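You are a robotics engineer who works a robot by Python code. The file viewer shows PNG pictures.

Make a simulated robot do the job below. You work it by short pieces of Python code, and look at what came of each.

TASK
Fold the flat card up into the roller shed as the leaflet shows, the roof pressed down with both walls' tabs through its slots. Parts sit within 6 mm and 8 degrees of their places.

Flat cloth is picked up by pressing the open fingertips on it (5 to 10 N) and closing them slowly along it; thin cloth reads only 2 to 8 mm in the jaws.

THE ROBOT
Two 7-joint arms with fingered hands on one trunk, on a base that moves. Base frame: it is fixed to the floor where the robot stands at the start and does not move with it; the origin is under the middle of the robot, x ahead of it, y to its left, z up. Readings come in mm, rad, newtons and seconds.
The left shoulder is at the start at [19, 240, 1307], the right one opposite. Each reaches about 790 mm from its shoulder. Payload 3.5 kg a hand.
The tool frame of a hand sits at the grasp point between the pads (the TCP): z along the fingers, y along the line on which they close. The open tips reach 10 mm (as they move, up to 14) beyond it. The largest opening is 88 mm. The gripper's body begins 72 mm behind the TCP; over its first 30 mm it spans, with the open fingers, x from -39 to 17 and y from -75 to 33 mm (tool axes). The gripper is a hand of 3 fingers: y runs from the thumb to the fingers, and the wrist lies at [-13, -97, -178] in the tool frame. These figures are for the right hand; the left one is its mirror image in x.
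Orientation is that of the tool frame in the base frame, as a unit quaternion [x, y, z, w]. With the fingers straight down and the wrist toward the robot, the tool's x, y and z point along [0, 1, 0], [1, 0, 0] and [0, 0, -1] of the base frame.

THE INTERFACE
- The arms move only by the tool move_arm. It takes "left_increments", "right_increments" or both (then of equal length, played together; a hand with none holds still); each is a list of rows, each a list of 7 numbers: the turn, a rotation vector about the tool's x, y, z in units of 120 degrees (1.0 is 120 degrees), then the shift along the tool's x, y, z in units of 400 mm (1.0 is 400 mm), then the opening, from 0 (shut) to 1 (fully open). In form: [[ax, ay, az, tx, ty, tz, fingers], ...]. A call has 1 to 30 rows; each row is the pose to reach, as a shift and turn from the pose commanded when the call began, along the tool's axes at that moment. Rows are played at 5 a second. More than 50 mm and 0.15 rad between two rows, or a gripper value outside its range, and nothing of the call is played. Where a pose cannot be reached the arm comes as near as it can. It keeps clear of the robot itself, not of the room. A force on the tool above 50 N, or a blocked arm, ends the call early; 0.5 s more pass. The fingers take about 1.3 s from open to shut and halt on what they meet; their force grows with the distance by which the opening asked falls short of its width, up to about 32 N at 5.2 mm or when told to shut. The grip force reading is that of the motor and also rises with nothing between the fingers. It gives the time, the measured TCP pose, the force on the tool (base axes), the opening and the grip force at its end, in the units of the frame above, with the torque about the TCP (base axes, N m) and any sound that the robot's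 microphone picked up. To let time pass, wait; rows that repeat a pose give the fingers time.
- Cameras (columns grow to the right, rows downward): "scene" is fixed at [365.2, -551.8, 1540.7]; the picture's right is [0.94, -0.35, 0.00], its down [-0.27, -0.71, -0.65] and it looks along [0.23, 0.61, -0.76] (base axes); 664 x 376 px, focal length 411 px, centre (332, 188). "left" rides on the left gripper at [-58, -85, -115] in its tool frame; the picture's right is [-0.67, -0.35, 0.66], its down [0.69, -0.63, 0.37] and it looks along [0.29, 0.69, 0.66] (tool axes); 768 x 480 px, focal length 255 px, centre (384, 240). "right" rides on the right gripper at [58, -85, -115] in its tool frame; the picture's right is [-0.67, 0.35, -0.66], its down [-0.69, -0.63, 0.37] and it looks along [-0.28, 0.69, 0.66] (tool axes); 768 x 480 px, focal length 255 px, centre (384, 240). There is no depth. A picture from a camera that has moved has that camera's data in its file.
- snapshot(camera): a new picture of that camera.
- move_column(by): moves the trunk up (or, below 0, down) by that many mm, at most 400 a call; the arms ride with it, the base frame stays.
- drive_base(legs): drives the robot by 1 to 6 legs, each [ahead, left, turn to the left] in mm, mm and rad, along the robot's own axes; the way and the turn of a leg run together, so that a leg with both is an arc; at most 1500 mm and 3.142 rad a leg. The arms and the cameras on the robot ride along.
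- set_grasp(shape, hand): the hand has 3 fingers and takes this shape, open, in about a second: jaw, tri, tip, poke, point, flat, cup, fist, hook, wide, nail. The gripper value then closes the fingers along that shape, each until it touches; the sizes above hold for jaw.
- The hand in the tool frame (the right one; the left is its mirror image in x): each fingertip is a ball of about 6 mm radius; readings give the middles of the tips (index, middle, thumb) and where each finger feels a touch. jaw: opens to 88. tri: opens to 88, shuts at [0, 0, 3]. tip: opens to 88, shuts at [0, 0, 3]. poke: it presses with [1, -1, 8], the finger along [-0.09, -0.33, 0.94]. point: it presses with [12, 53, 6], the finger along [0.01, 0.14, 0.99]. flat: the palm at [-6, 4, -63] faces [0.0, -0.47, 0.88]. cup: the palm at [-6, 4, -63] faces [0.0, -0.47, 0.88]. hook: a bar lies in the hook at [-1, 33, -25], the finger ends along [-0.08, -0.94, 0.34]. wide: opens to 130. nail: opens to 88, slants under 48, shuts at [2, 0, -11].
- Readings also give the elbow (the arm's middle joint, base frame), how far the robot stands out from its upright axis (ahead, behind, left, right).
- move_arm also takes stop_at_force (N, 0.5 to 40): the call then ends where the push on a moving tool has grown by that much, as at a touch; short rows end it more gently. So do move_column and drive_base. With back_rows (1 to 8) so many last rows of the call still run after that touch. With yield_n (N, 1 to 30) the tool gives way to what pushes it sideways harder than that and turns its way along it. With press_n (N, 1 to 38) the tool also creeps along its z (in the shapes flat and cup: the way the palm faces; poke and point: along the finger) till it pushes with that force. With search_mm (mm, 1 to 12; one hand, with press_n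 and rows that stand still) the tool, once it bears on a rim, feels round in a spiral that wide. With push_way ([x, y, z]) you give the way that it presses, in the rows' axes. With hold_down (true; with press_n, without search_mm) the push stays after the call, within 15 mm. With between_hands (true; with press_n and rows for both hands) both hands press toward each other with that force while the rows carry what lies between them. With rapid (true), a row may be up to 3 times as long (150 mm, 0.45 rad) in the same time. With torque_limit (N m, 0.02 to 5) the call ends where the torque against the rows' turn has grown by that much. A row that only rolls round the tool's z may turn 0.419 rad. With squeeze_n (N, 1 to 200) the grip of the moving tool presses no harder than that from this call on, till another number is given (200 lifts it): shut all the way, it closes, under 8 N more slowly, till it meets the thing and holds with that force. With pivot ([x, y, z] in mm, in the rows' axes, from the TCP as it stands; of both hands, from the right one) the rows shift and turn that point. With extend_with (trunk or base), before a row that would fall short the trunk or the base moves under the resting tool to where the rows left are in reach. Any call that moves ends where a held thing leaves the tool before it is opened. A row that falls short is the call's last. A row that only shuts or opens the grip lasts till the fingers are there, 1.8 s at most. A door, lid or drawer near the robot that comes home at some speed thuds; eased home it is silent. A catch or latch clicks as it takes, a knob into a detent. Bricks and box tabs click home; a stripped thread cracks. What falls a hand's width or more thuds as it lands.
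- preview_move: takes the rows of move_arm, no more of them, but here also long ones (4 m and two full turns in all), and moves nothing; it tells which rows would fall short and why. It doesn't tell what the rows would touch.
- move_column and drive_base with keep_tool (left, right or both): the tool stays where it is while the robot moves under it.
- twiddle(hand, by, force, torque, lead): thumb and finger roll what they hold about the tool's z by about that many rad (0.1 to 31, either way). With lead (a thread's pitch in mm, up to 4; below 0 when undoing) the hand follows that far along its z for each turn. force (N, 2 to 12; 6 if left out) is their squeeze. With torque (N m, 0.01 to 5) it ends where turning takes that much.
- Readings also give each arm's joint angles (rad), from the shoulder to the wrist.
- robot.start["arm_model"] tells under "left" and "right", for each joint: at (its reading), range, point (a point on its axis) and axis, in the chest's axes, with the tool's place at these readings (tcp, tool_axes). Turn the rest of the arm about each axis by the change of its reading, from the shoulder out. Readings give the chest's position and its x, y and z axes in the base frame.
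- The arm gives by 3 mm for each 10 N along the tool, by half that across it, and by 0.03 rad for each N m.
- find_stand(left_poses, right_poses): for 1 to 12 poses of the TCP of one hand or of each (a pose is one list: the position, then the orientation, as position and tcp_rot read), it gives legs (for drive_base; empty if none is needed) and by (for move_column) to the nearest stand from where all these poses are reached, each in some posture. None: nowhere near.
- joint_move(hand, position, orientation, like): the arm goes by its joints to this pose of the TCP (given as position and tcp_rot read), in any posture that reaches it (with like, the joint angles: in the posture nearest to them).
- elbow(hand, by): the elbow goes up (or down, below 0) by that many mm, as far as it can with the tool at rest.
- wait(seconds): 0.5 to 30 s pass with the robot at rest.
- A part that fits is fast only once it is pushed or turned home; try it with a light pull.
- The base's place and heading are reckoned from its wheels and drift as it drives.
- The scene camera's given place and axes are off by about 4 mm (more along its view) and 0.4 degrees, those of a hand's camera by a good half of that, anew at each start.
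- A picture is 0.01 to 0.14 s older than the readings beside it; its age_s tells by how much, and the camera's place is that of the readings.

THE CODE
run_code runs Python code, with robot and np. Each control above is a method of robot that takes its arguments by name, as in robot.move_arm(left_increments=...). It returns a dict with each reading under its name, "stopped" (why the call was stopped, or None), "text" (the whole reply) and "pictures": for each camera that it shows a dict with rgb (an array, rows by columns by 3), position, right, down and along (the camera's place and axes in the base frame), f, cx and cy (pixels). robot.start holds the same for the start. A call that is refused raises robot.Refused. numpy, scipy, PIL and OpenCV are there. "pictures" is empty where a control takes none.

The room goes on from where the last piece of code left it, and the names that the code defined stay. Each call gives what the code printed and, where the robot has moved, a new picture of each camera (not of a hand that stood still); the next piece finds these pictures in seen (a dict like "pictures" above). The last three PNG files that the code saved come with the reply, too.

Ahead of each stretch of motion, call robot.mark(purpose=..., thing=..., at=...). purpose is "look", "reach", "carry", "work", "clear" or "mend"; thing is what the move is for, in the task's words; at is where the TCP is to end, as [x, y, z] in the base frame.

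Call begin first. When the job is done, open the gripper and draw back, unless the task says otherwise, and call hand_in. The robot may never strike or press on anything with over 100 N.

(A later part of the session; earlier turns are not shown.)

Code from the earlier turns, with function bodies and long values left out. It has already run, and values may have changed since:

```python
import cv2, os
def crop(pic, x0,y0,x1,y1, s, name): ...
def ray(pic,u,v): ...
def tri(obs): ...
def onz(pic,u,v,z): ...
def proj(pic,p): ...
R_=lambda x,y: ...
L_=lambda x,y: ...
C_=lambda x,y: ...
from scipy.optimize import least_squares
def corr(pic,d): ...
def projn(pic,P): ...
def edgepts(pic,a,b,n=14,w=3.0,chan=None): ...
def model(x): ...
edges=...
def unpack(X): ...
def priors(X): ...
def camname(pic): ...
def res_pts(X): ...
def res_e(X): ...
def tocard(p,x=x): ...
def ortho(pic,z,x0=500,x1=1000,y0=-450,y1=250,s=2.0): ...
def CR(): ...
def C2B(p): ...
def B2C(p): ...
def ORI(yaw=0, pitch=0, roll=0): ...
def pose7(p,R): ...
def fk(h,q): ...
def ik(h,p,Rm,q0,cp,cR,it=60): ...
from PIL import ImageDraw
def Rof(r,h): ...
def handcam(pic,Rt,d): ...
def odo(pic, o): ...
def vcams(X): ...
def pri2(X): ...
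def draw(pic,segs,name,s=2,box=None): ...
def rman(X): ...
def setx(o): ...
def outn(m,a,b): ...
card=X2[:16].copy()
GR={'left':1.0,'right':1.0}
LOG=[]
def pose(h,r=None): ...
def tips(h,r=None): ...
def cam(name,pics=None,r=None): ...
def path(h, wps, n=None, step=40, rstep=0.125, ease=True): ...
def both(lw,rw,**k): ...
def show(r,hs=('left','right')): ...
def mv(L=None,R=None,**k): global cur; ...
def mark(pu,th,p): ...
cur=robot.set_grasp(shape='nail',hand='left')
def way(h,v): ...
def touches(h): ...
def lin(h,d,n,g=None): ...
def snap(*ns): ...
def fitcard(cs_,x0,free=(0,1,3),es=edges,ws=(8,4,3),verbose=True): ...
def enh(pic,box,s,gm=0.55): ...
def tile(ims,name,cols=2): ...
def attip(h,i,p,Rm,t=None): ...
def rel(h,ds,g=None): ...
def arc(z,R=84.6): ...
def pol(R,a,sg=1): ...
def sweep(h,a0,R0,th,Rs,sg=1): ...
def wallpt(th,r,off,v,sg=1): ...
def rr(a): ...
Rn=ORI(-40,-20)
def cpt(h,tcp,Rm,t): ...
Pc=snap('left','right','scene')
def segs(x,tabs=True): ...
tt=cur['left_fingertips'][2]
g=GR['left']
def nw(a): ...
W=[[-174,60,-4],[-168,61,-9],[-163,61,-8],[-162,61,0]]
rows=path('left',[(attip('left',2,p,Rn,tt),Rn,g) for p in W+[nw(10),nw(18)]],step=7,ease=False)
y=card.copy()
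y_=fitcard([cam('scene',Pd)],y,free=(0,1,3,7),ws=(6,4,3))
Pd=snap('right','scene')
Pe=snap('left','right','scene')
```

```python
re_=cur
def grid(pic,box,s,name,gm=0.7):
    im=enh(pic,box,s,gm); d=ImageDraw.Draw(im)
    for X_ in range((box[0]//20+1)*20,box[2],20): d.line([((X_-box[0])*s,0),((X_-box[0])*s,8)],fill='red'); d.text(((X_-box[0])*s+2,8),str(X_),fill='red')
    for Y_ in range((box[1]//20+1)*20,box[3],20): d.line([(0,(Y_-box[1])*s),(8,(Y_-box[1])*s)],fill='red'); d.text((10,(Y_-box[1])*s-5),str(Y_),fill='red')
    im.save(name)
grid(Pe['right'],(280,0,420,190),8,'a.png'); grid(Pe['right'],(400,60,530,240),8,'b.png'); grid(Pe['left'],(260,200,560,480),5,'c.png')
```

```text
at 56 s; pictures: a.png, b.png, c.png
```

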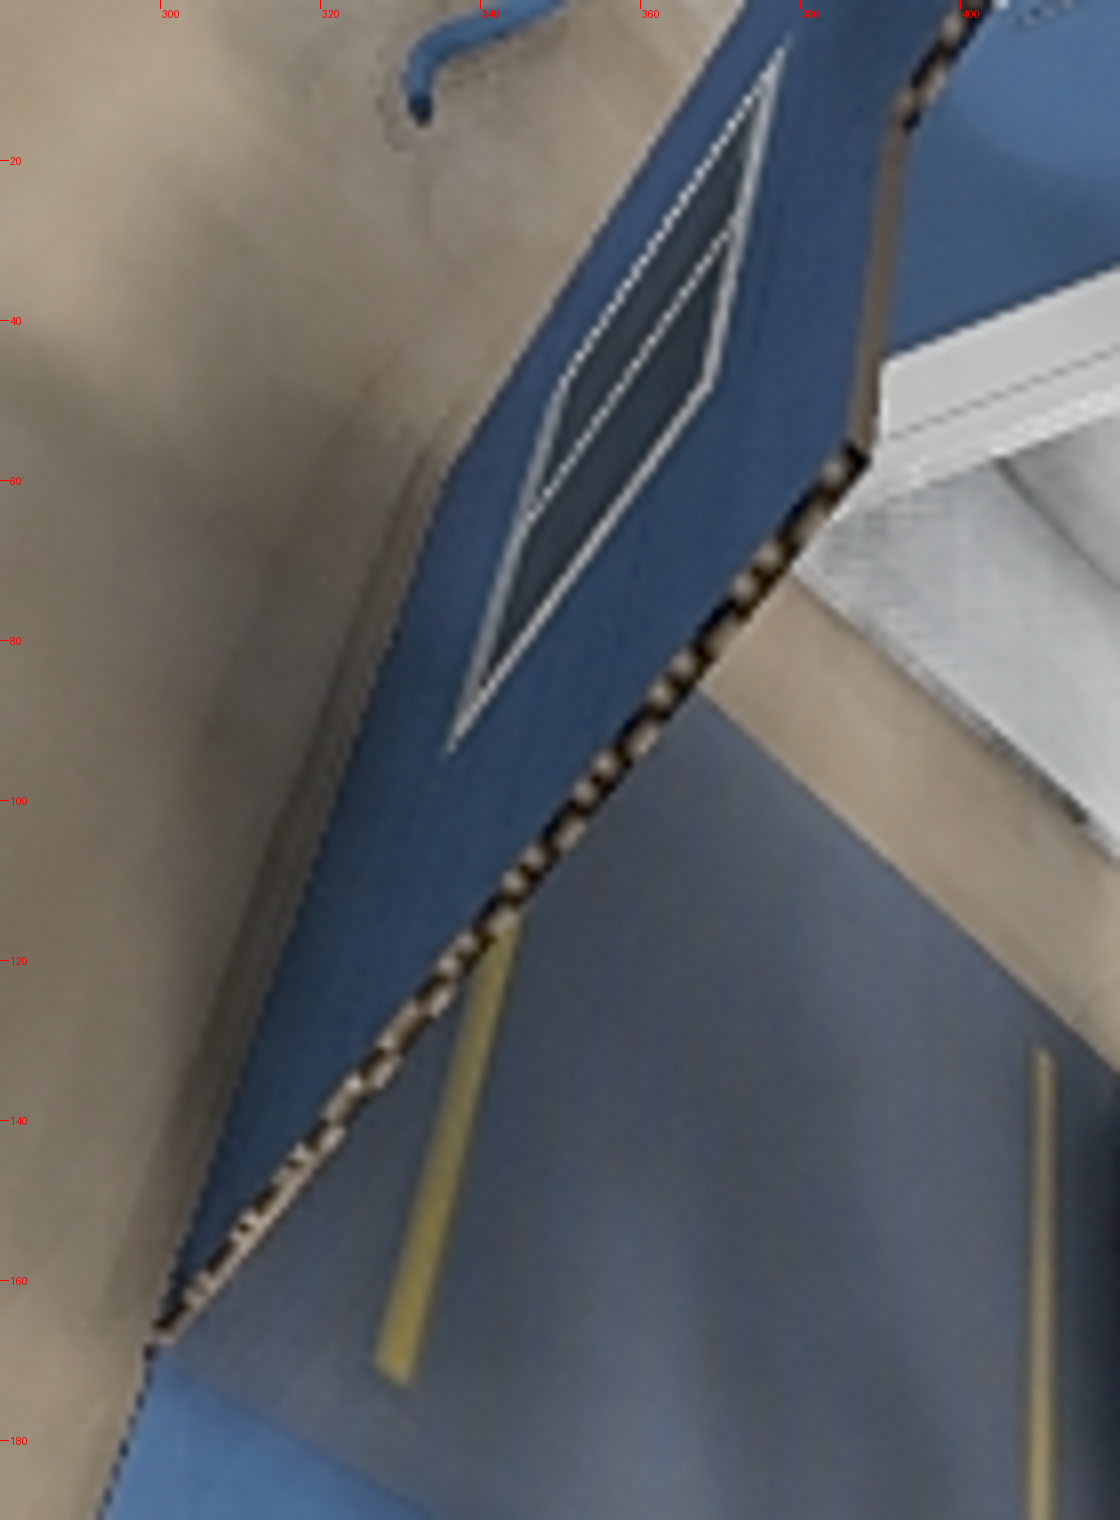

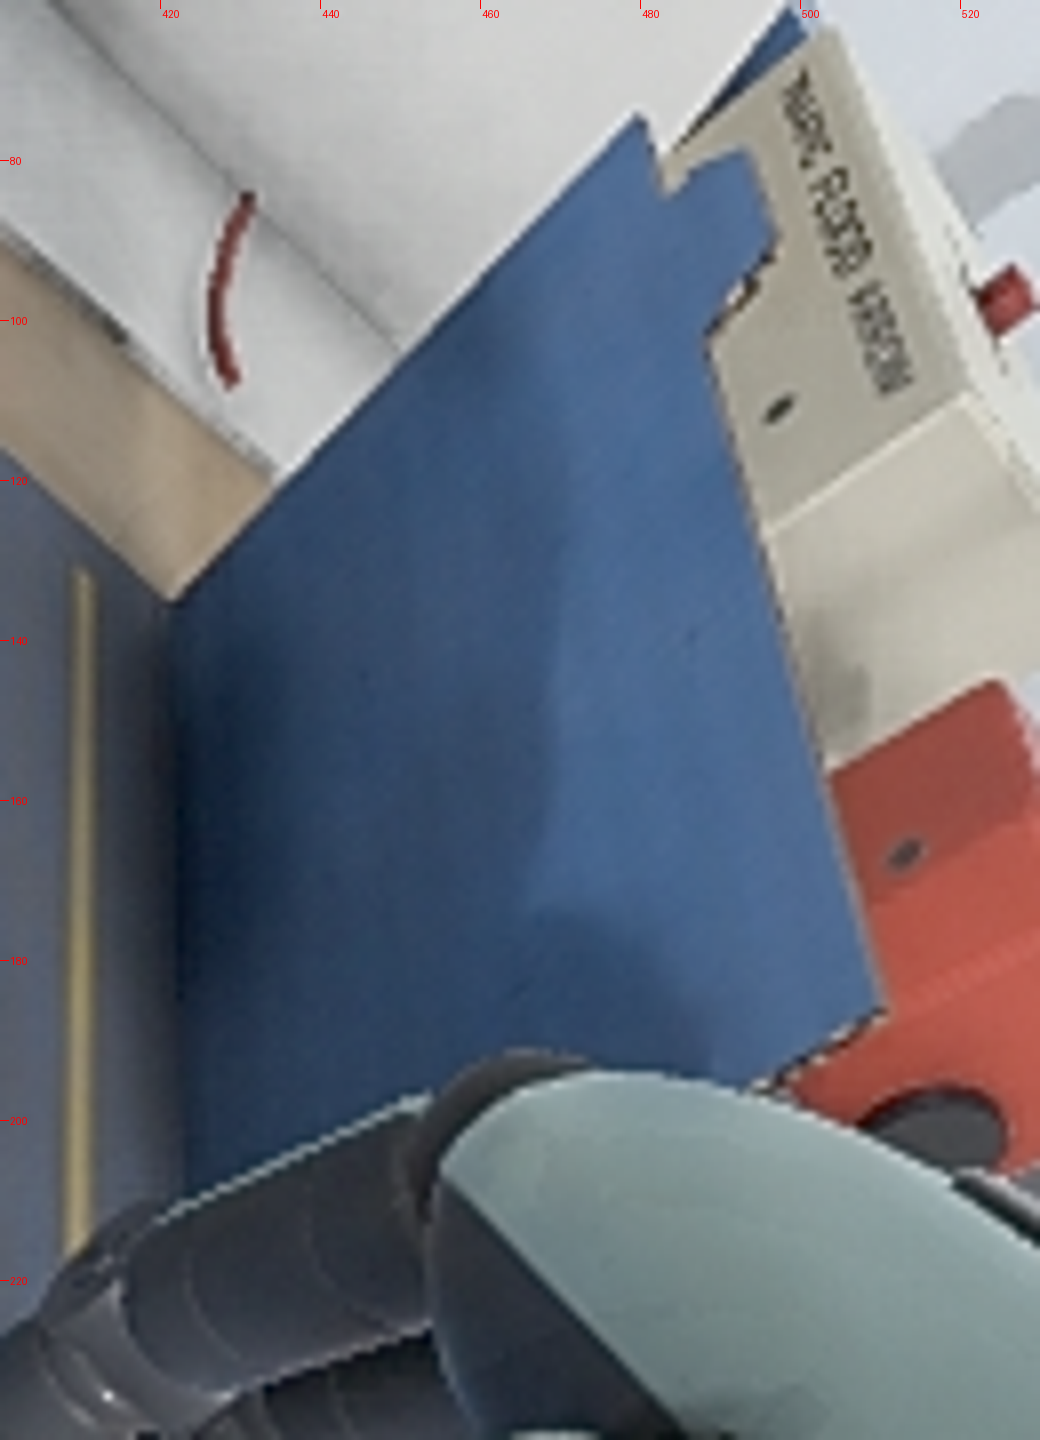

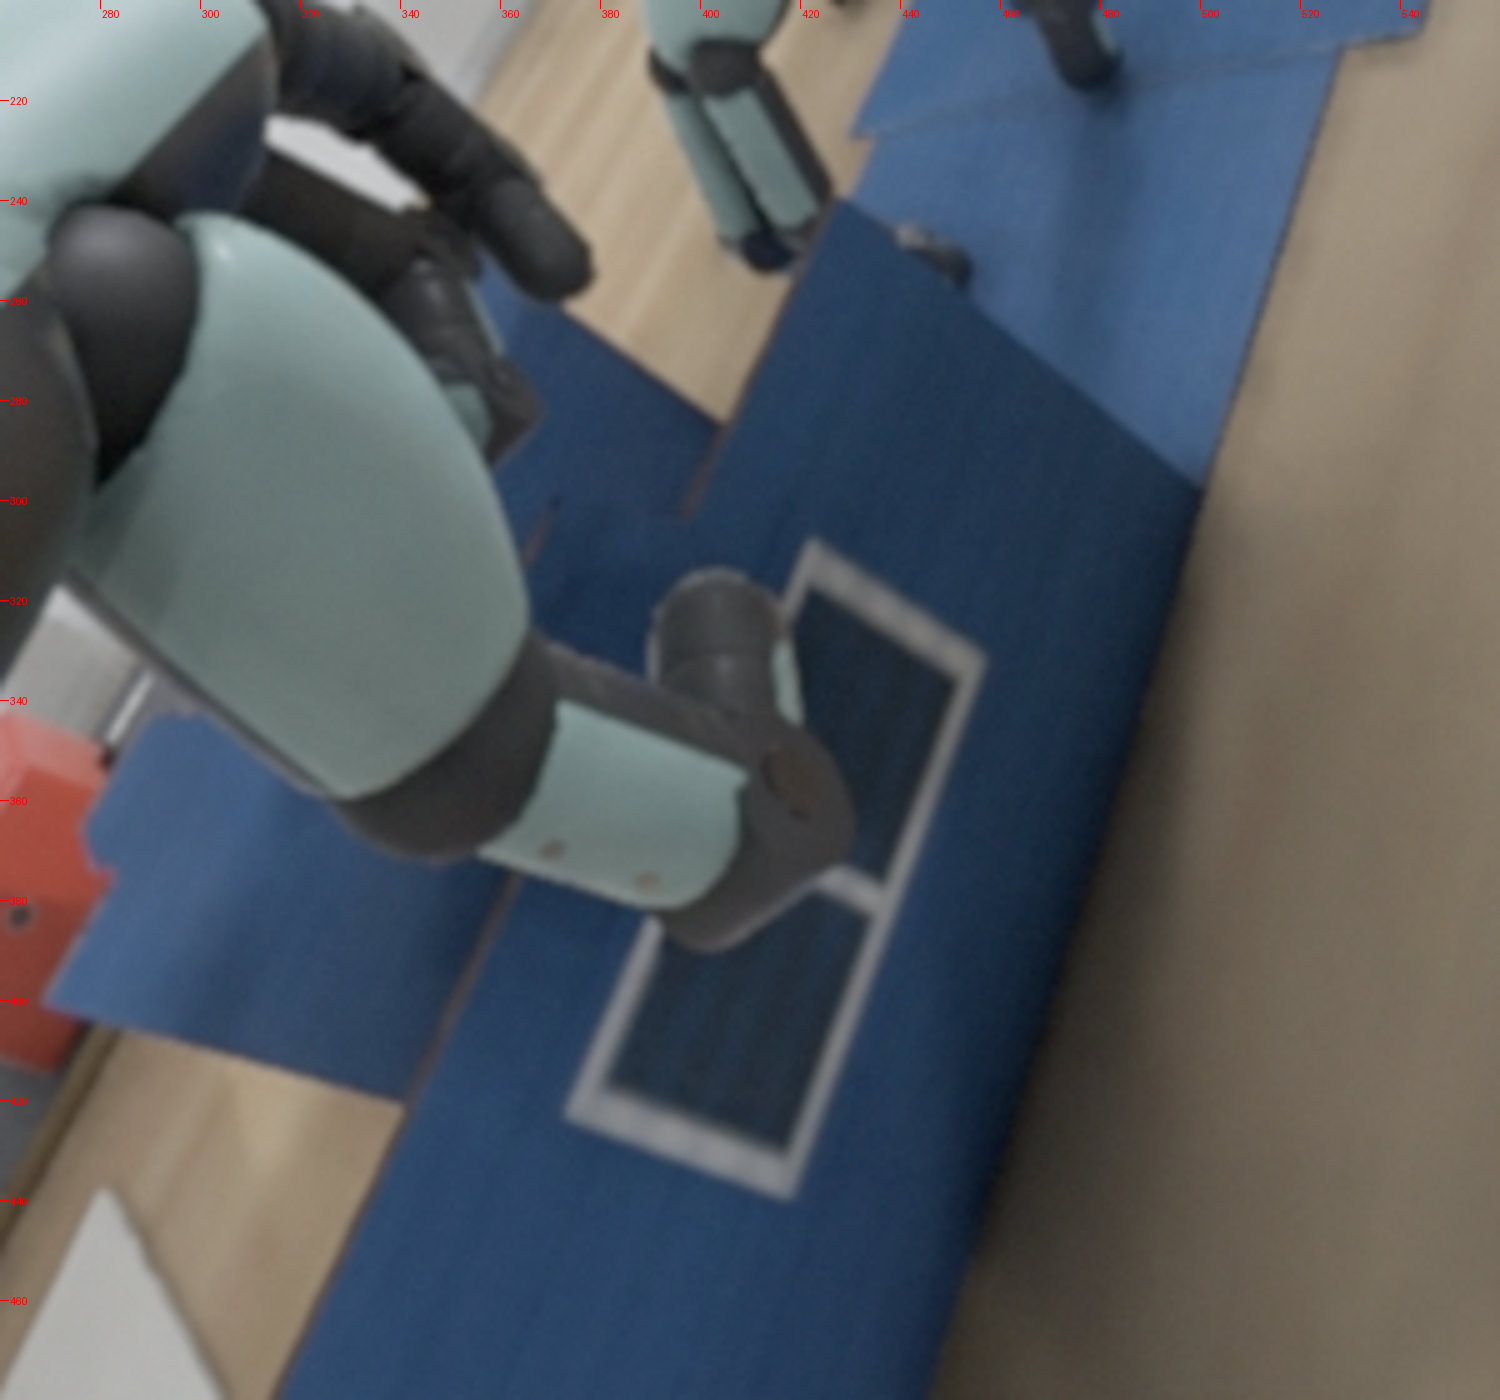

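```python
def cardcam(pic):
    q=dict(pic); q['position']=B2C(pic['position'])
    for k in('right','down','along'): q[k]=CR().T@pic[k]
    return q
W2,Wb2,Wr2,Hb,Lr,Lf=59.7,59.7,72.6,88.3,161.0,146.6
flat=[([-Wb2,0,0],[-Wb2,-Hb,0]),([Wb2,0,0],[Wb2,-Hb,0]),([-Wr2,-Hb,0],[-Wr2,-Hb-Lr,0]),([Wr2,-Hb,0],[Wr2,-Hb-Lr,0]),([-Wr2,-Hb-Lr,0],[Wr2,-Hb-Lr,0])]
def stereo(pics,rr_,known,unk,lines,sig=(2,.012)):
    ns=list(pics); cc={n:cardcam(cam(n,pics,rr_)) for n in ns}; E=[]
    for n in ns:
        for a,b in lines:
            a,b=np.array(a,float),np.array(b,float)
            if min((a-cc[n]['position'])@cc[n]['along'],(b-cc[n]['position'])@cc[n]['along'])<10:
                b=a+(b-a)*.4
                if min((a-cc[n]['position'])@cc[n]['along'],(b-cc[n]['position'])@cc[n]['along'])<10: continue
            A,B=projn(cc[n],[a,b]); e=edgepts(cc[n],A,B,n=20,w=4 if n=='scene' else 10)
            if len(e)>3:E.append((n,a,b,e))
    ks=list(unk); X0=np.r_[np.zeros(6*len(ns)),np.concatenate([tri([(cc[n],*uv) for n,uv in unk[k].items()])[0] for k in ks]+[[]])]
    def cams_(X): return {n:corr(cc[n],X[6*i:6*i+6]) for i,n in enumerate(ns)}
    def rs(X):
        c=cams_(X); r=[(X[:6*len(ns)].reshape(-1,6)/([sig[0]]*3+[sig[1]]*3)).ravel()]
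        for n,a,b,e in E:
            A,B=projn(c[n],[a,b]);t=(B-A)/np.linalg.norm(B-A);r.append((e-A)@[-t[1],t[0]]/1.2)
        for n,P,uv in known: r.append((projn(c[n],np.array(P,float))[0]-uv)/.6)
        for j,k in enumerate(ks):
            for n,uv in unk[k].items(): r.append((projn(c[n],X[6*len(ns)+3*j:][:3])[0]-uv)/.5)
        return np.concatenate(r)
    s=least_squares(rs,X0,loss='soft_l1'); c=cams_(s.x)
    print('rms',np.sqrt(np.mean(s.fun**2)).round(2),(s.x[:6*len(ns)].reshape(-1,6)*[1,1,1,1e3,1e3,1e3]).round(1).tolist())
    for j,k in enumerate(ks): print(k,s.x[6*len(ns)+3*j:][:3].round(1),tri([(c[n],*uv) for n,uv in unk[k].items()])[1])
    return c
ra=lambda x,y:(280+x/8,y/8); rb=lambda x,y:(400+x/8,60+y/8); lc=lambda x,y:(260+x/5,200+y/5); sc=lambda x,y:(320+x/8,130+y/8)
known=[('right',[-40.8,9.4,0],ra(394,1373)),('right',[40.8,136,0],ra(1043,1048)),('left',[Wr2,-Hb,0],lc(850,136)),('left',[-Wr2,-Hb,0],lc(1420,33)),('scene',[40.8,9.4,0],sc(733,692)),('scene',[-40.8,9.4,0],sc(507,805))]
unk={'near top back':{'right':ra(858,451),'left':lc(835,198)},'near tab base':{'right':ra(902,118),'left':lc(686,516)},'near bottom back':{'right':ra(156,1332),'left':lc(1203,490)},
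'far top front':{'right':rb(640,114),'left':lc(42,1002),'scene':sc(519,190)},'far top back':{'right':rb(882,1011),'scene':sc(828,522)},'far tab front':{'right':rb(748,150),'left':lc(82,835)},'far tab back':{'right':rb(776,252),'left':lc(152,716)},'far bottom front':{'right':rb(172,602),'scene':sc(515,370)}}
cE=stereo(Pe,re_,known,unk,flat+[([-50,Lf,0],[50,Lf,0])])
for p in (ra(845,440),ra(872,462)):
    o,d=ray(cE['right'],*p); print(o+d*(0.7-o[1])/d[1])
```

```text
rms 0.48 [[1.1, -1.0, 1.7, 2.8, 3.8, 4.3], [-0.8, -2.8, -1.3, -1.3, 5.5, 2.1], [0.7, 0.7, -1.0, -1.3, -0.1, 1.8]]
near top back [-59.6   1.2  83.5] [0.1, 0.1]
near tab base [-59.7  45.9  84. ] [0.1, 0.1]
near bottom back [-60.2  -0.7   0.5] [0.1, 0.1]
far top front [ 50.4 147.4  82.7] [0.3, 0.3, 0.3]
far top back [50.1  1.1 82.4] [0.1, 0.1]
far tab front [ 49.3 123.1  92.1] [0.3, 0.3]
far tab back [ 49.5 102.8  91.8] [0.1, 0.1]
far bottom front [ 58.9 145.7   0. ] [0.2, 0.2]
[-60.6    0.7   83.56]
[-58.86   0.7   83.77]
at 56 s; pictures: none, as the robot has not moved
```

```python
card[7]=np.radians(90); card[8]=np.radians(97)
fe=[edges[3],edges[4],edges[6],edges[7],edges[9],edges[10],edges[11],edges[5]]
def farang(pics,a0,ns=('right','scene')):
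    out=[]
    for n in ns:
        y=card.copy(); y[8]=np.radians(a0)
        y0=fitcard([cam(n,pics)],y,free=(0,1,3),es=edges[6:],ws=(8,4),verbose=False)
        try: y1=fitcard([cam(n,pics)],y0,free=(8,),es=edges[3:6],ws=(6,4,3),verbose=False); out.append((n,round(np.degrees(y1[8]),1),y1[:2].round(1).tolist(),round(np.degrees(y1[3]),2)))
        except ValueError: out.append((n,None))
    return out
print(farang(Pe,97))
tt=cur['left_fingertips'][2]; g=GR['left']
W=[[-83,62,106],[-70,61,121],[-25,58,120],[15,55,95],[36,55,80.5],[49.3,55,80]]
mark('work','set the far side wall upright',attip('left',2,W[-1],Rn,tt))
mv(L=path('left',[(attip('left',2,p,Rn,tt),Rn,g) for p in W],step=18)); print(touches('left'))
Pf=snap('right','scene'); print(farang(Pf,92.5))
mv(L=rel('left',[[-4,0,0],[-10,0,0]])); print(touches('left'))
Pg=snap('right','scene','left'); print(farang(Pg,94.5))
tile([enh(P['right'],(400,60,530,240),5,.7) for P in (Pe,Pf,Pg)],'a.png',3)
```

```text
[('right', np.float64(95.0), [703.5, -88.2], np.float64(11.32)), ('scene', np.float64(97.3), [703.5, -95.5], np.float64(10.79))]
t 60.3 stopped: None {}
left tcp [72.34 32.95 81.4 ] F [-1.02 -0.01 -0.3 ] w 43.1 gf 0.1 tips [[88.1, 18.5, 100.8], [64.5, 47.9, 117.6], [47.9, 52.9, 82.5]] {}
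  | right_still pressing with: 22
  | right_touch: [[7.3, 27.5, 10.8], [-7.2, 26.0, 9.4], [2.5, -28.7, 9.5]]
  | left joints allow a turn about the tool's z of: [0.698, -1.396]
None
[('right', np.float64(90.7), [702.8, -90.7], np.float64(11.03)), ('scene', np.float64(92.9), [703.5, -95.4], np.float64(10.78))]
t 61.2 stopped: None {}
left tcp [64.09 36.15 79.3 ] F [1.03 0.62 0.2 ] w 43.1 gf 0.1 tips [[79.9, 21.6, 98.7], [56.2, 51.1, 115.5], [39.7, 56.1, 80.4]] {}
  | right_still pressing with: 22
  | right_touch: [[8.3, 28.6, 9.9], [-7.2, 25.3, 9.3], [3.2, -29.6, 10.0]]
  | left joints allow a turn about the tool's z of: [0.698, -1.396]
None
[('right', np.float64(90.0), [704.3, -88.1], np.float64(11.12)), ('scene', np.float64(93.0), [703.5, -95.4], np.float64(10.78))]
at 61 s; pictures: scene, left, a.png
```

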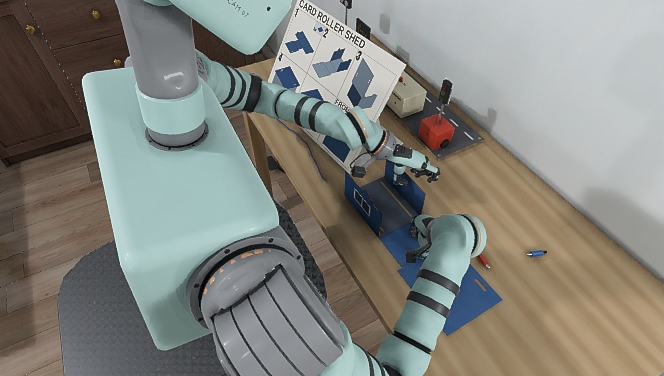

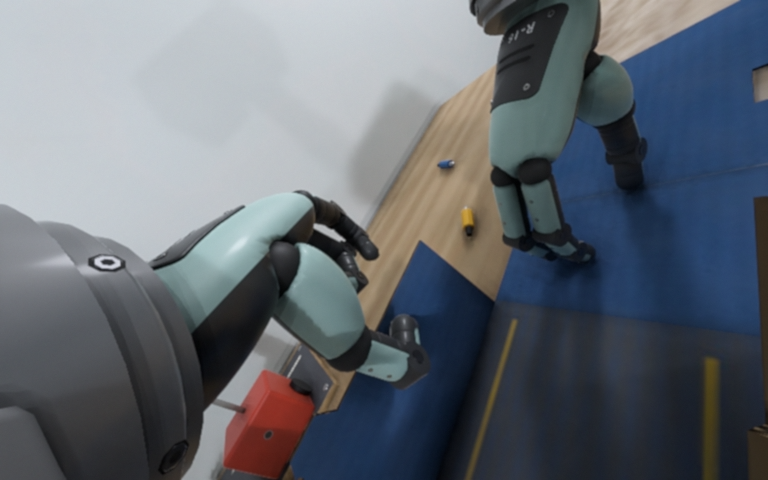

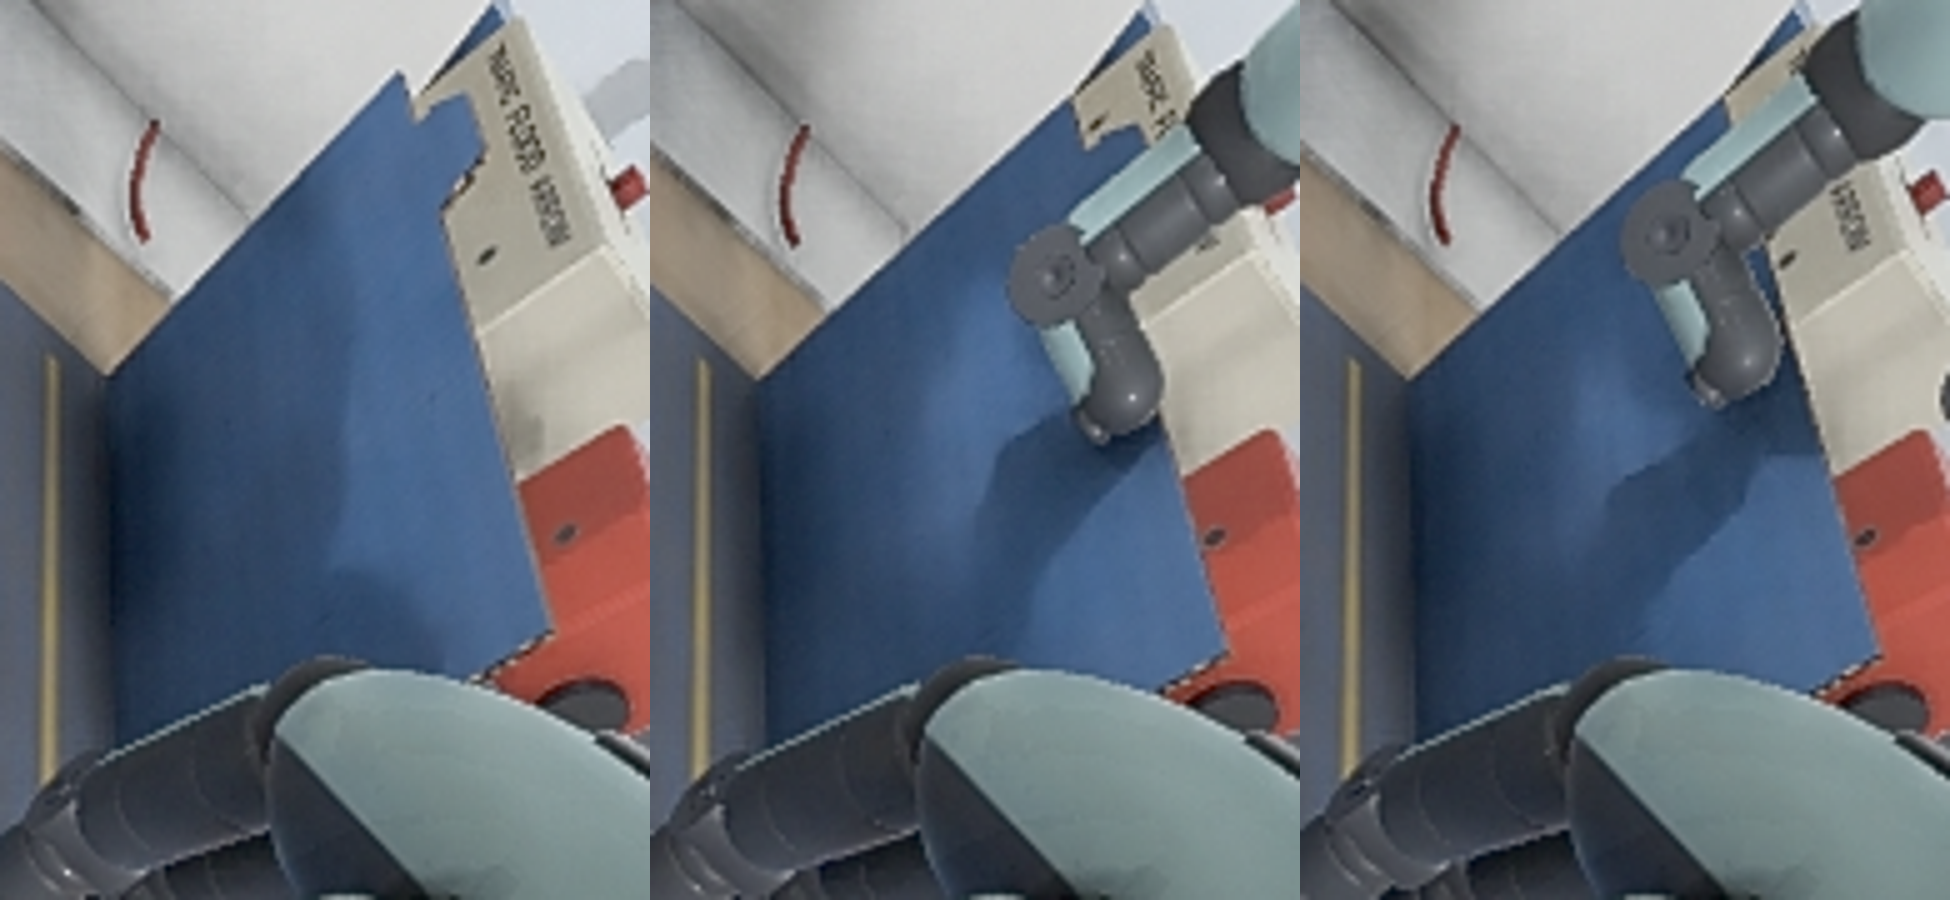

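```python
card[8]=np.radians(91.8)
W=[[15,57,102],[-25,60,121],[-68,61,122],[-80,61,106],nw(88)+[-1,0,0],nw(102),nw(116),nw(127),nw(134.7)]
mark('work','crease the near side wall',attip('left',2,W[-1],Rn,tt))
rows=path('left',[(attip('left',2,p,Rn,tt),Rn,g) for p in W],step=17)
mv(L=rows+[rows[-1]]*2); print(touches('left'))
mark('work','ease the near side wall back',attip('left',2,nw(84),Rn,tt))
mv(L=path('left',[(attip('left',2,nw(a),Rn,tt),Rn,g) for a in (120,105,92,84)],step=14)); print(touches('left'))
Ph=snap('left','right','scene'); rh=cur
tile([enh(P['right'],(340,0,440,110),8,.7) for P in (Pe,Ph)],'a.png',2)
grid(Ph['right'],(400,60,530,240),8,'b.png'); grid(Ph['left'],(260,200,560,480),5,'c.png')
```

```text
t 65.9 stopped: None {}
left tcp [19.66 39.62 69.4 ] F [-1.73  0.53  0.1 ] w 42.4 gf 0.1 tips [[35.6, 25.0, 88.6], [12.1, 54.4, 105.7], [-4.2, 57.6, 69.6]] {'left_touch': [None, None, [2.2, -23.3, -3.8]]}
  | left_mean force: [-0.66, -0.14, 0.44]
  | left_touch: [-, -, [2.2, -23.3, -3.8]]
  | right_mean force: [-0.85, -0.65, 22.77]
  | right_still pressing with: 22
  | right_touch: [[7.8, 27.0, 9.8], [-6.9, 24.6, 10.5], [3.3, -29.7, 9.6]]
  | left joints allow a turn about the tool's z of: [0.873, -1.222]
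[None, None, [3.3, 56.2, 65.1]]
t 68.0 stopped: None {}
left tcp [-53.18  40.97  90.5 ] F [ 0.56  0.81 -0.6 ] w 42.7 gf 0.1 tips [[-37.4, 26.3, 109.8], [-60.6, 56.0, 126.7], [-76.0, 60.2, 91.9]] {}
  | right_still pressing with: 22
  | right_touch: [[8.3, 28.3, 10.0], [-6.4, 24.7, 10.0], [2.7, -29.9, 10.4]]
  | left joints allow a turn about the tool's z of: [1.047, -1.222]
None
at 68 s; pictures: scene, left, a.png, b.png, c.png
```

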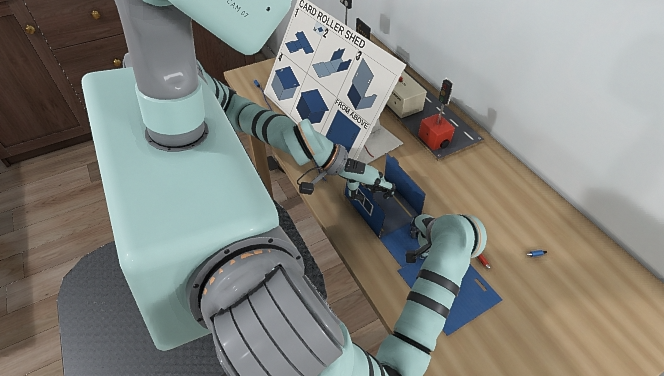

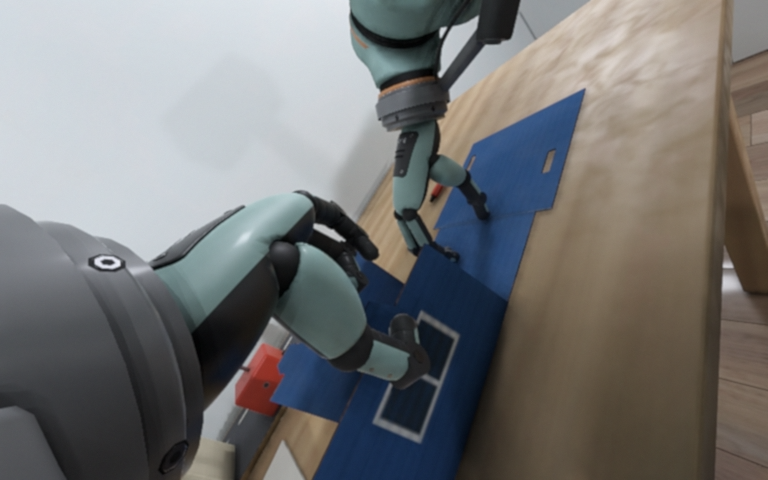

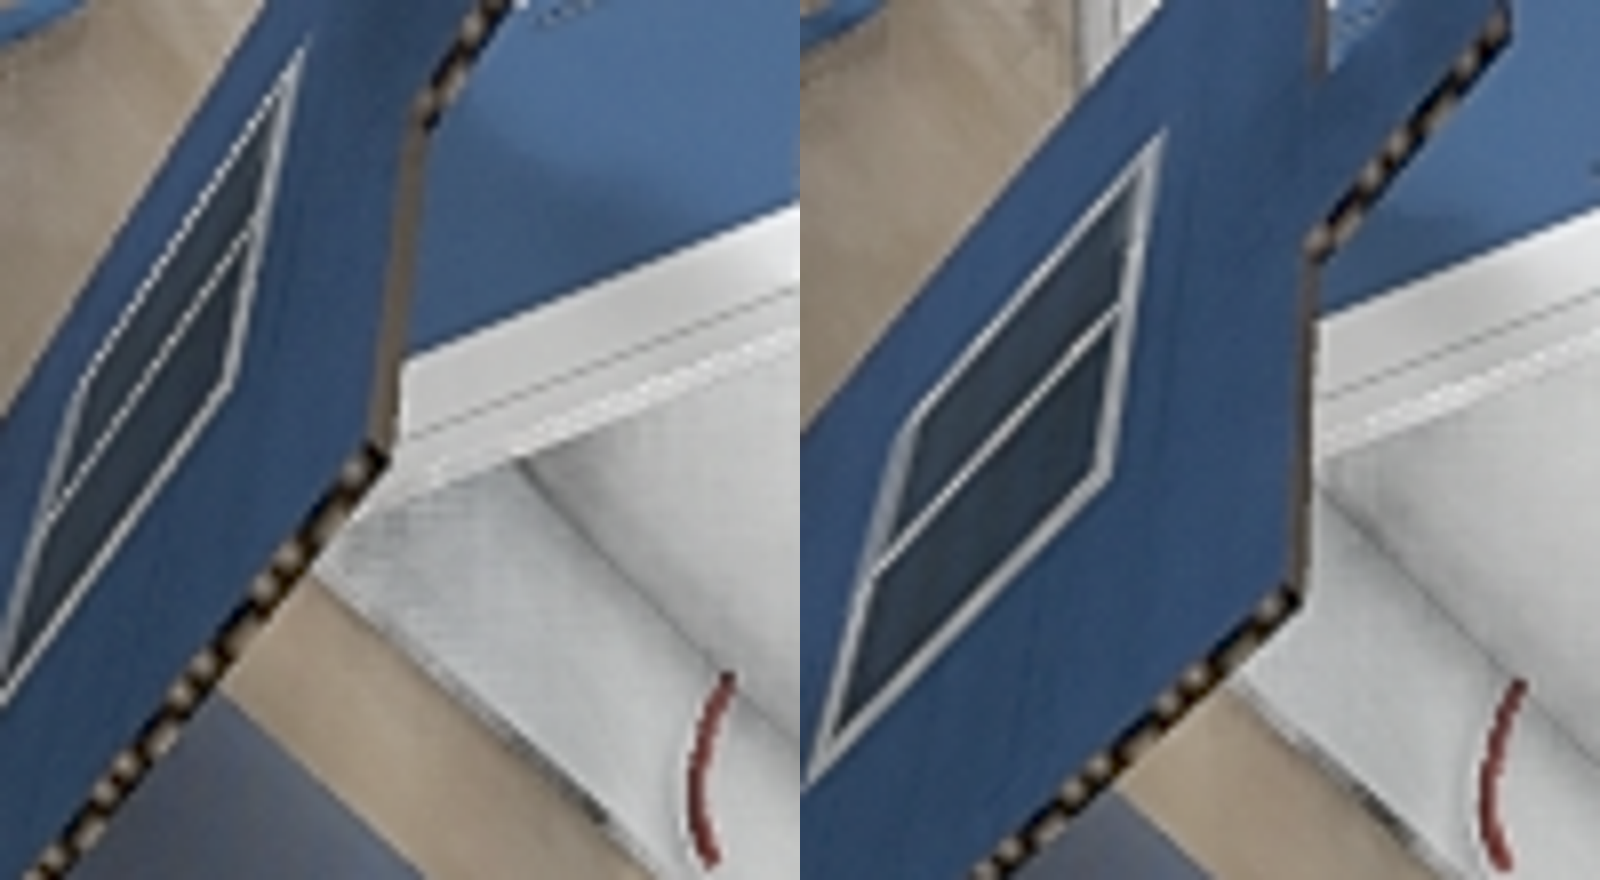

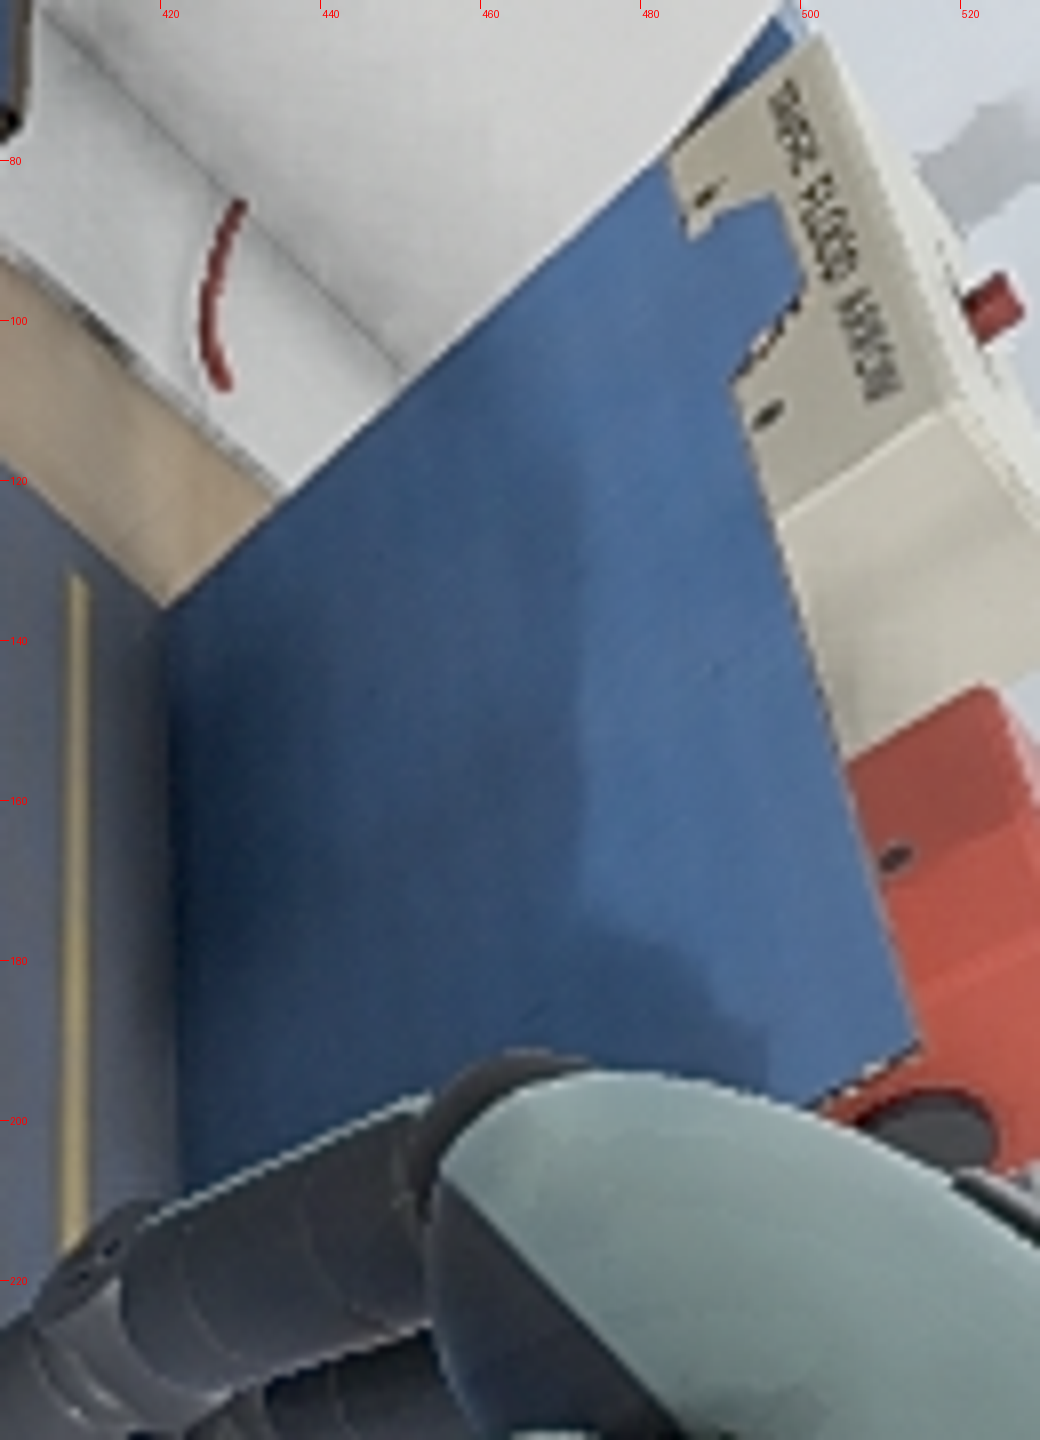

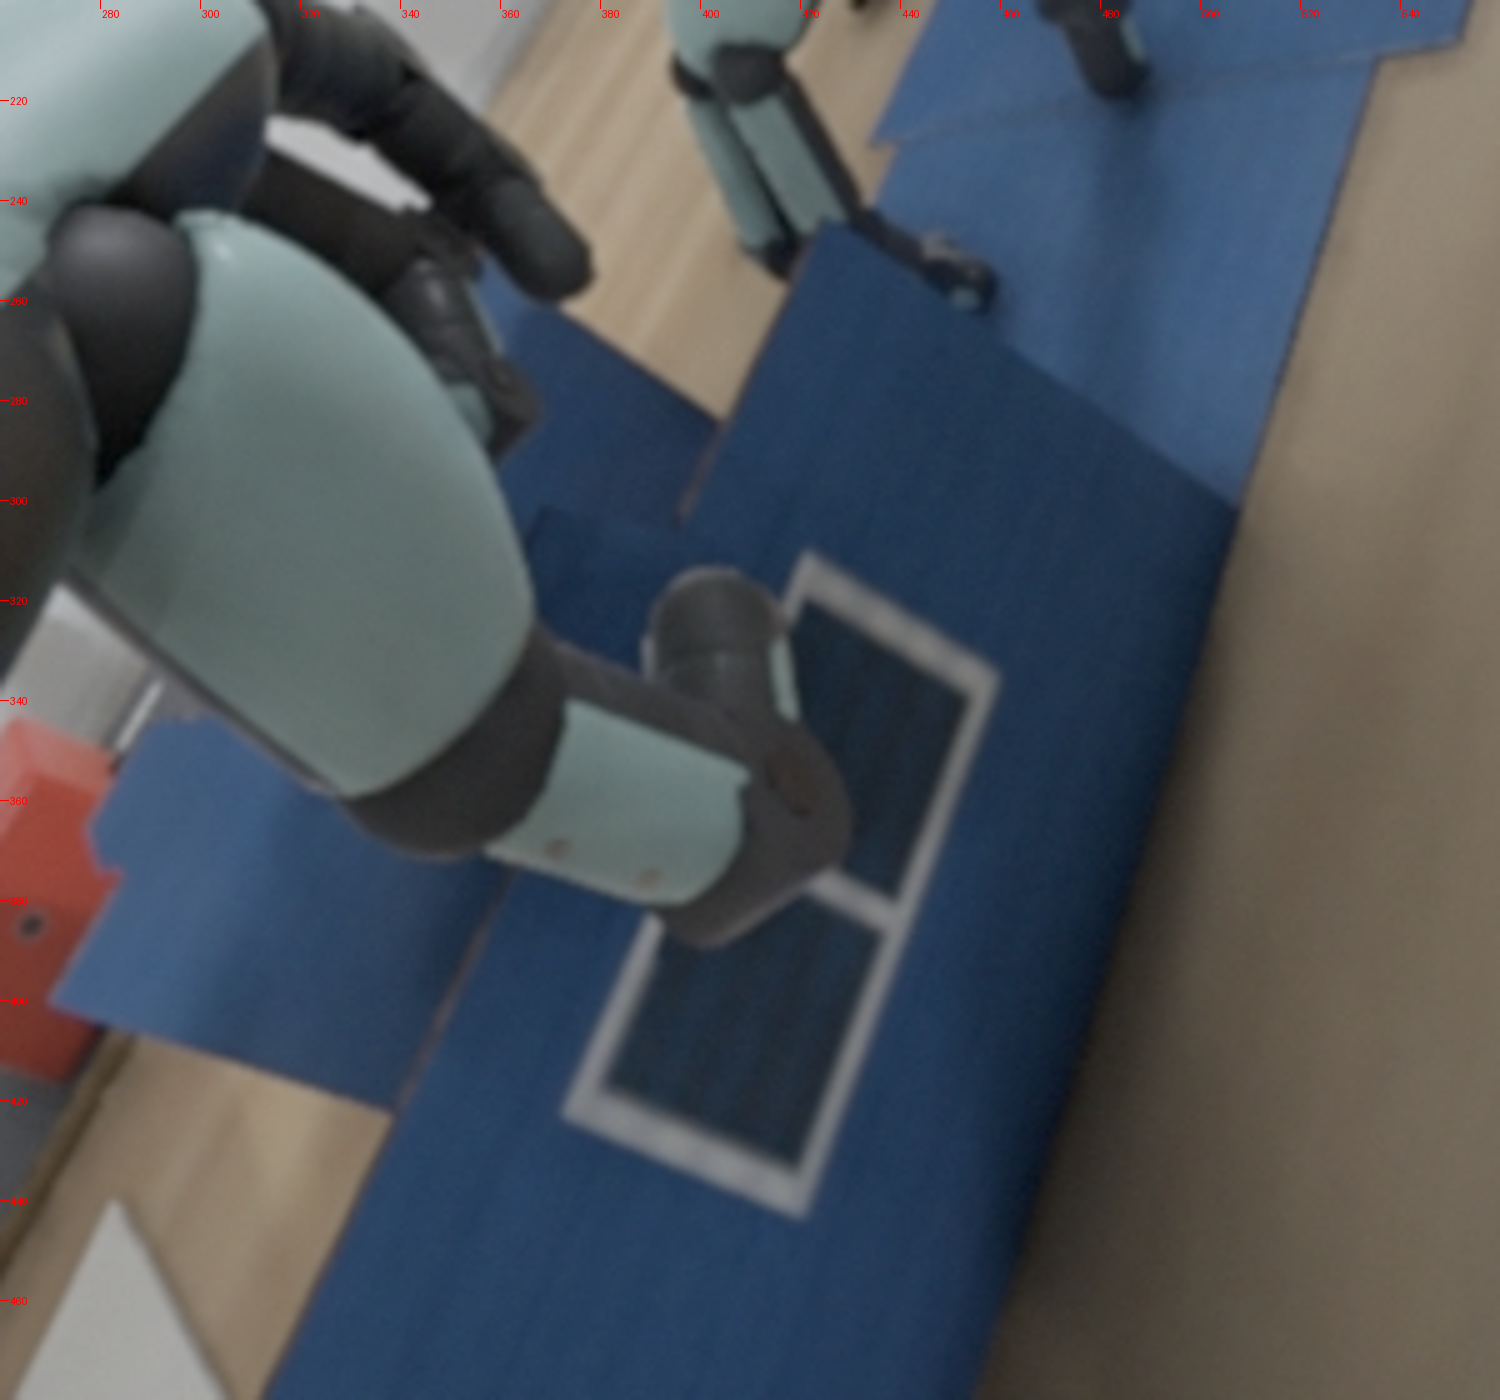

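```python
r2a=lambda x,y:(340+(x-800)/8,y/8)
known=[('right',[40.8,136,0],rb(77,573)),('left',[Wr2,-Hb,0],lc(868,145)),('left',[-Wr2,-Hb,0],lc(1460,43)),('scene',[40.8,9.4,0],sc(733,692))]
unk={'near top back':{'right':r2a(1295,590),'left':lc(822,222)},'near tab base':{'right':r2a(1313,252),'left':lc(680,526)},'near tab tip':{'right':r2a(1500,36),'left':lc(541,505)},
'far top front':{'right':rb(667,156),'left':lc(47,1003)},'far tab front':{'right':rb(776,196),'left':lc(87,835)},'far tab back':{'right':rb(803,297),'left':lc(155,718)}}
cH=stereo(Ph,rh,known,unk,flat+[([-50,Lf,0],[50,Lf,0])])
# thumb geometry from the side view (Pf: right camera sees the left thumb)
rf=[l for l in LOG if abs(l['t']-60.3)<.06][0]
c=cam('right',Pf,rf); p,Rm=pose('left',rf)
def ontool(uv,x0):
    o,d=ray(c,*uv); o=Rm.T@(o-p); d=Rm.T@d; return o+d*(x0-o[0])/d[0]
f=lambda x,y:(400+(x-650)/5,60+y/5)
print(rf['left_fingertips'], Rm.T@ray(c,*f(1120,393))[1])
for nm,uv,x0 in(('tip centre',f(1122,393),0),('nail tip near',f(1100,443),-3),('IP face',f(1056,273),-7.5),('IP rim',f(1008,273),-7.5)): print(nm,ontool(uv,x0))
enh(Pf['right'],(462,95,512,160),20,.6).save('a.png')
```

```text
rms 1.27 [[2.4, -2.0, 0.5, -0.9, 5.9, 3.3], [-2.2, -0.5, -0.1, -3.8, 2.6, -0.9], [0.4, 0.3, -0.4, 0.0, 0.4, 0.2]]
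near top back [-50.8   2.1  83.2] [0.1, 0.1]
near tab base [-51.   45.5  83.4] [0.4, 0.4]
near tab tip [-48.4  51.2  98.5] [0.6, 0.6]
far top front [ 55.4 145.9  82.9] [0.0, 0.0]
far tab front [ 54.4 121.6  92.3] [0.4, 0.4]
far tab back [ 54.3 101.8  92.2] [0.0, 0.0]
[[-1.0, 26.8, -10.8], [6.5, -2.1, -39.3], [-0.3, -29.2, -11.9]] [ 0.98 -0.09  0.18]
tip centre [  0.   -28.59 -11.75]
nail tip near [ -3.   -26.15  -5.07]
IP face [ -7.5  -46.42 -20.36]
IP rim [ -7.5  -52.32 -16.72]
at 68 s; pictures: a.png
```

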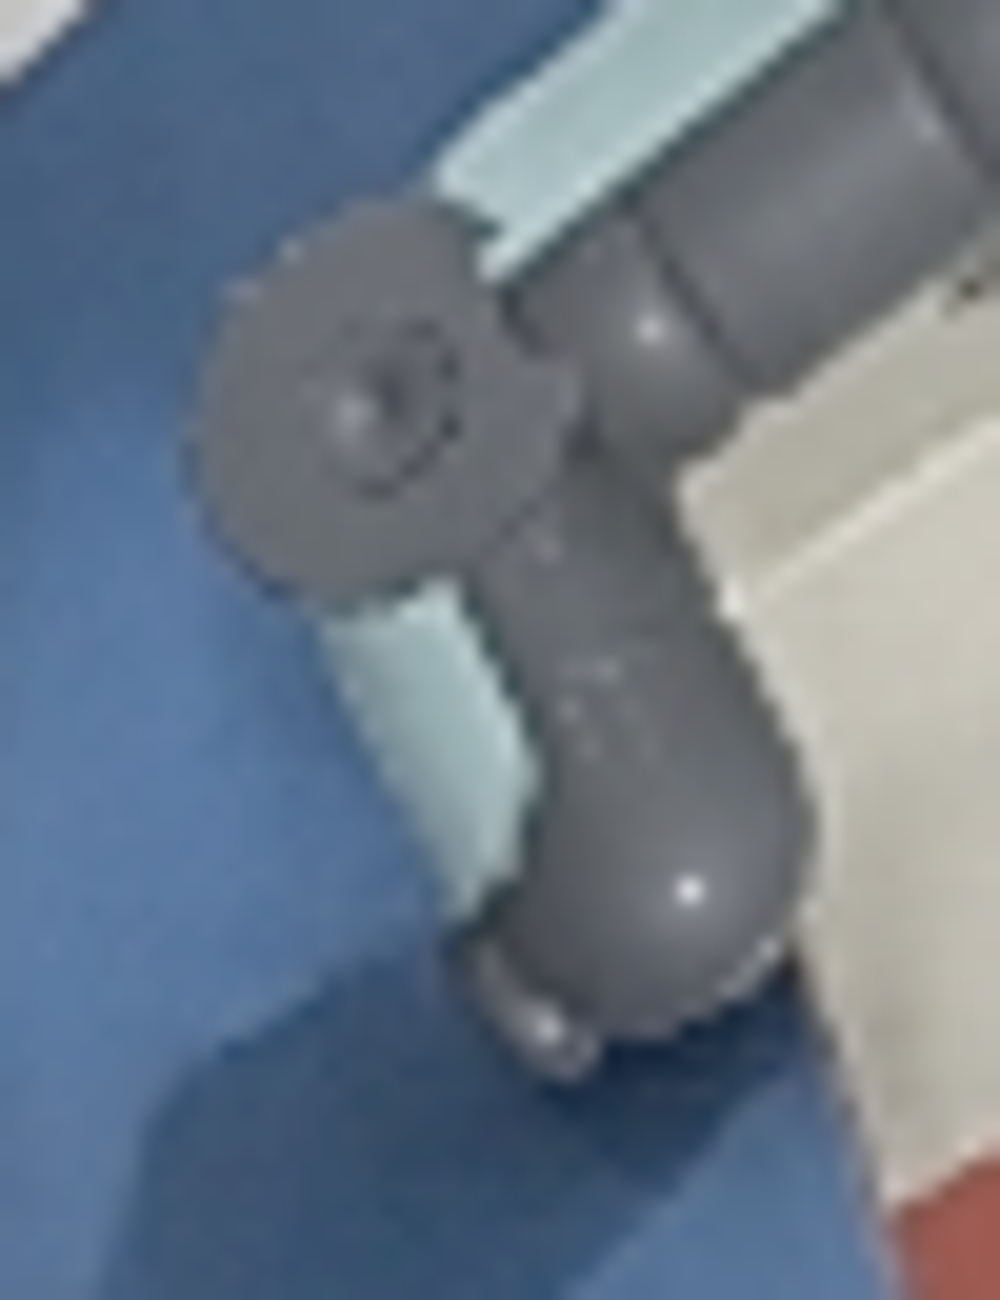

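```python
def track(A,B,uv,h=6,s=8):
    a=cv2.resize(A['rgb'],None,fx=4,fy=4,interpolation=cv2.INTER_CUBIC); b=cv2.resize(B['rgb'],None,fx=4,fy=4,interpolation=cv2.INTER_CUBIC)
    u,v=int(round(uv[0]*4)),int(round(uv[1]*4)); H,S_=h*4,s*4
    t=a[v-H:v+H,u-H:u+H]; w=b[v-H-S_:v+H+S_,u-H-S_:u+H+S_]
    m=cv2.matchTemplate(w,t,cv2.TM_CCOEFF_NORMED); _,mx,_,l=cv2.minMaxLoc(m)
    return np.array(uv)+(np.array(l)-S_)/4,mx
refs=[(329.3,171.6),(410.4,131),(421.5,135.2),(228,292),(257,299),(427.5,97),(216,407),(385,107),(521,110)]
def recam(P):
    c0=cE['right']; obs=[]
    for uv in refs:
        q,mx=track(Pe['right'],P['right'],uv)
        if mx>.85: obs.append((onz(c0,*uv,0 if uv[0]<500 else 50),q))
    f=lambda d:np.r_[np.concatenate([(projn(corr(c0,d),P_)[0]-q)/.2 for P_,q in obs]),d[:3]/1.5,d[3:]/.01]
    s=least_squares(f,np.zeros(6),loss='soft_l1'); return corr(c0,s.x),len(obs),np.round(np.std(s.fun)*.2,2)
def ang1(c,uv,sg,r,v):
    f=lambda a:projn(c,np.array([sg*(59.7+r*np.cos(a[0])),v+a[1],-0.9+r*np.sin(a[0])]))[0]-uv
    s=least_squares(lambda a:np.r_[f(a),a[1]/.5],[1.6,0]); return round(np.degrees(s.x[0]),1),np.round(s.fun,1).tolist()
cR,n_,e_=recam(Ph); print(n_,e_)
for nm,c,l in(('Pe',cE['right'],[(rb(640,114),1,84.6,146.6),(rb(882,1011),1,84.6,.7),(rb(776,252),1,94.1,103.5),(ra(858,451),-1,84.6,.7),(ra(902,118),-1,84.6,46)]),
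              ('Ph',cR,[(rb(667,156),1,84.6,146.6),(rb(918,1044),1,84.6,.7),(rb(803,297),1,94.1,103.5),(r2a(1295,590),-1,84.6,.7),(r2a(1313,252),-1,84.6,46)])):
    print(nm,[ang1(c,*a) for a in l])
print(farang(Ph,92.5,('scene',)))
```

```text
8 0.31
Pe [(np.float64(96.8), [0.5, -0.5, -0.1]), (np.float64(97.2), [0.4, -0.5, -0.2]), (np.float64(96.1), [0.9, -0.9, -0.2]), (np.float64(90.0), [0.1, -0.1, -0.1]), (np.float64(90.0), [-0.6, 0.5, 0.2])]
Ph [(np.float64(92.2), [0.2, -0.2, -0.0]), (np.float64(93.0), [0.4, -0.4, -0.2]), (np.float64(92.0), [0.9, -0.7, -0.1]), (np.float64(96.3), [-0.2, 0.1, 0.1]), (np.float64(96.3), [-0.6, 0.4, 0.2])]
[('scene', np.float64(93.0), [703.6, -95.5], np.float64(10.77))]
at 68 s; pictures: none, as the robot has not moved
```

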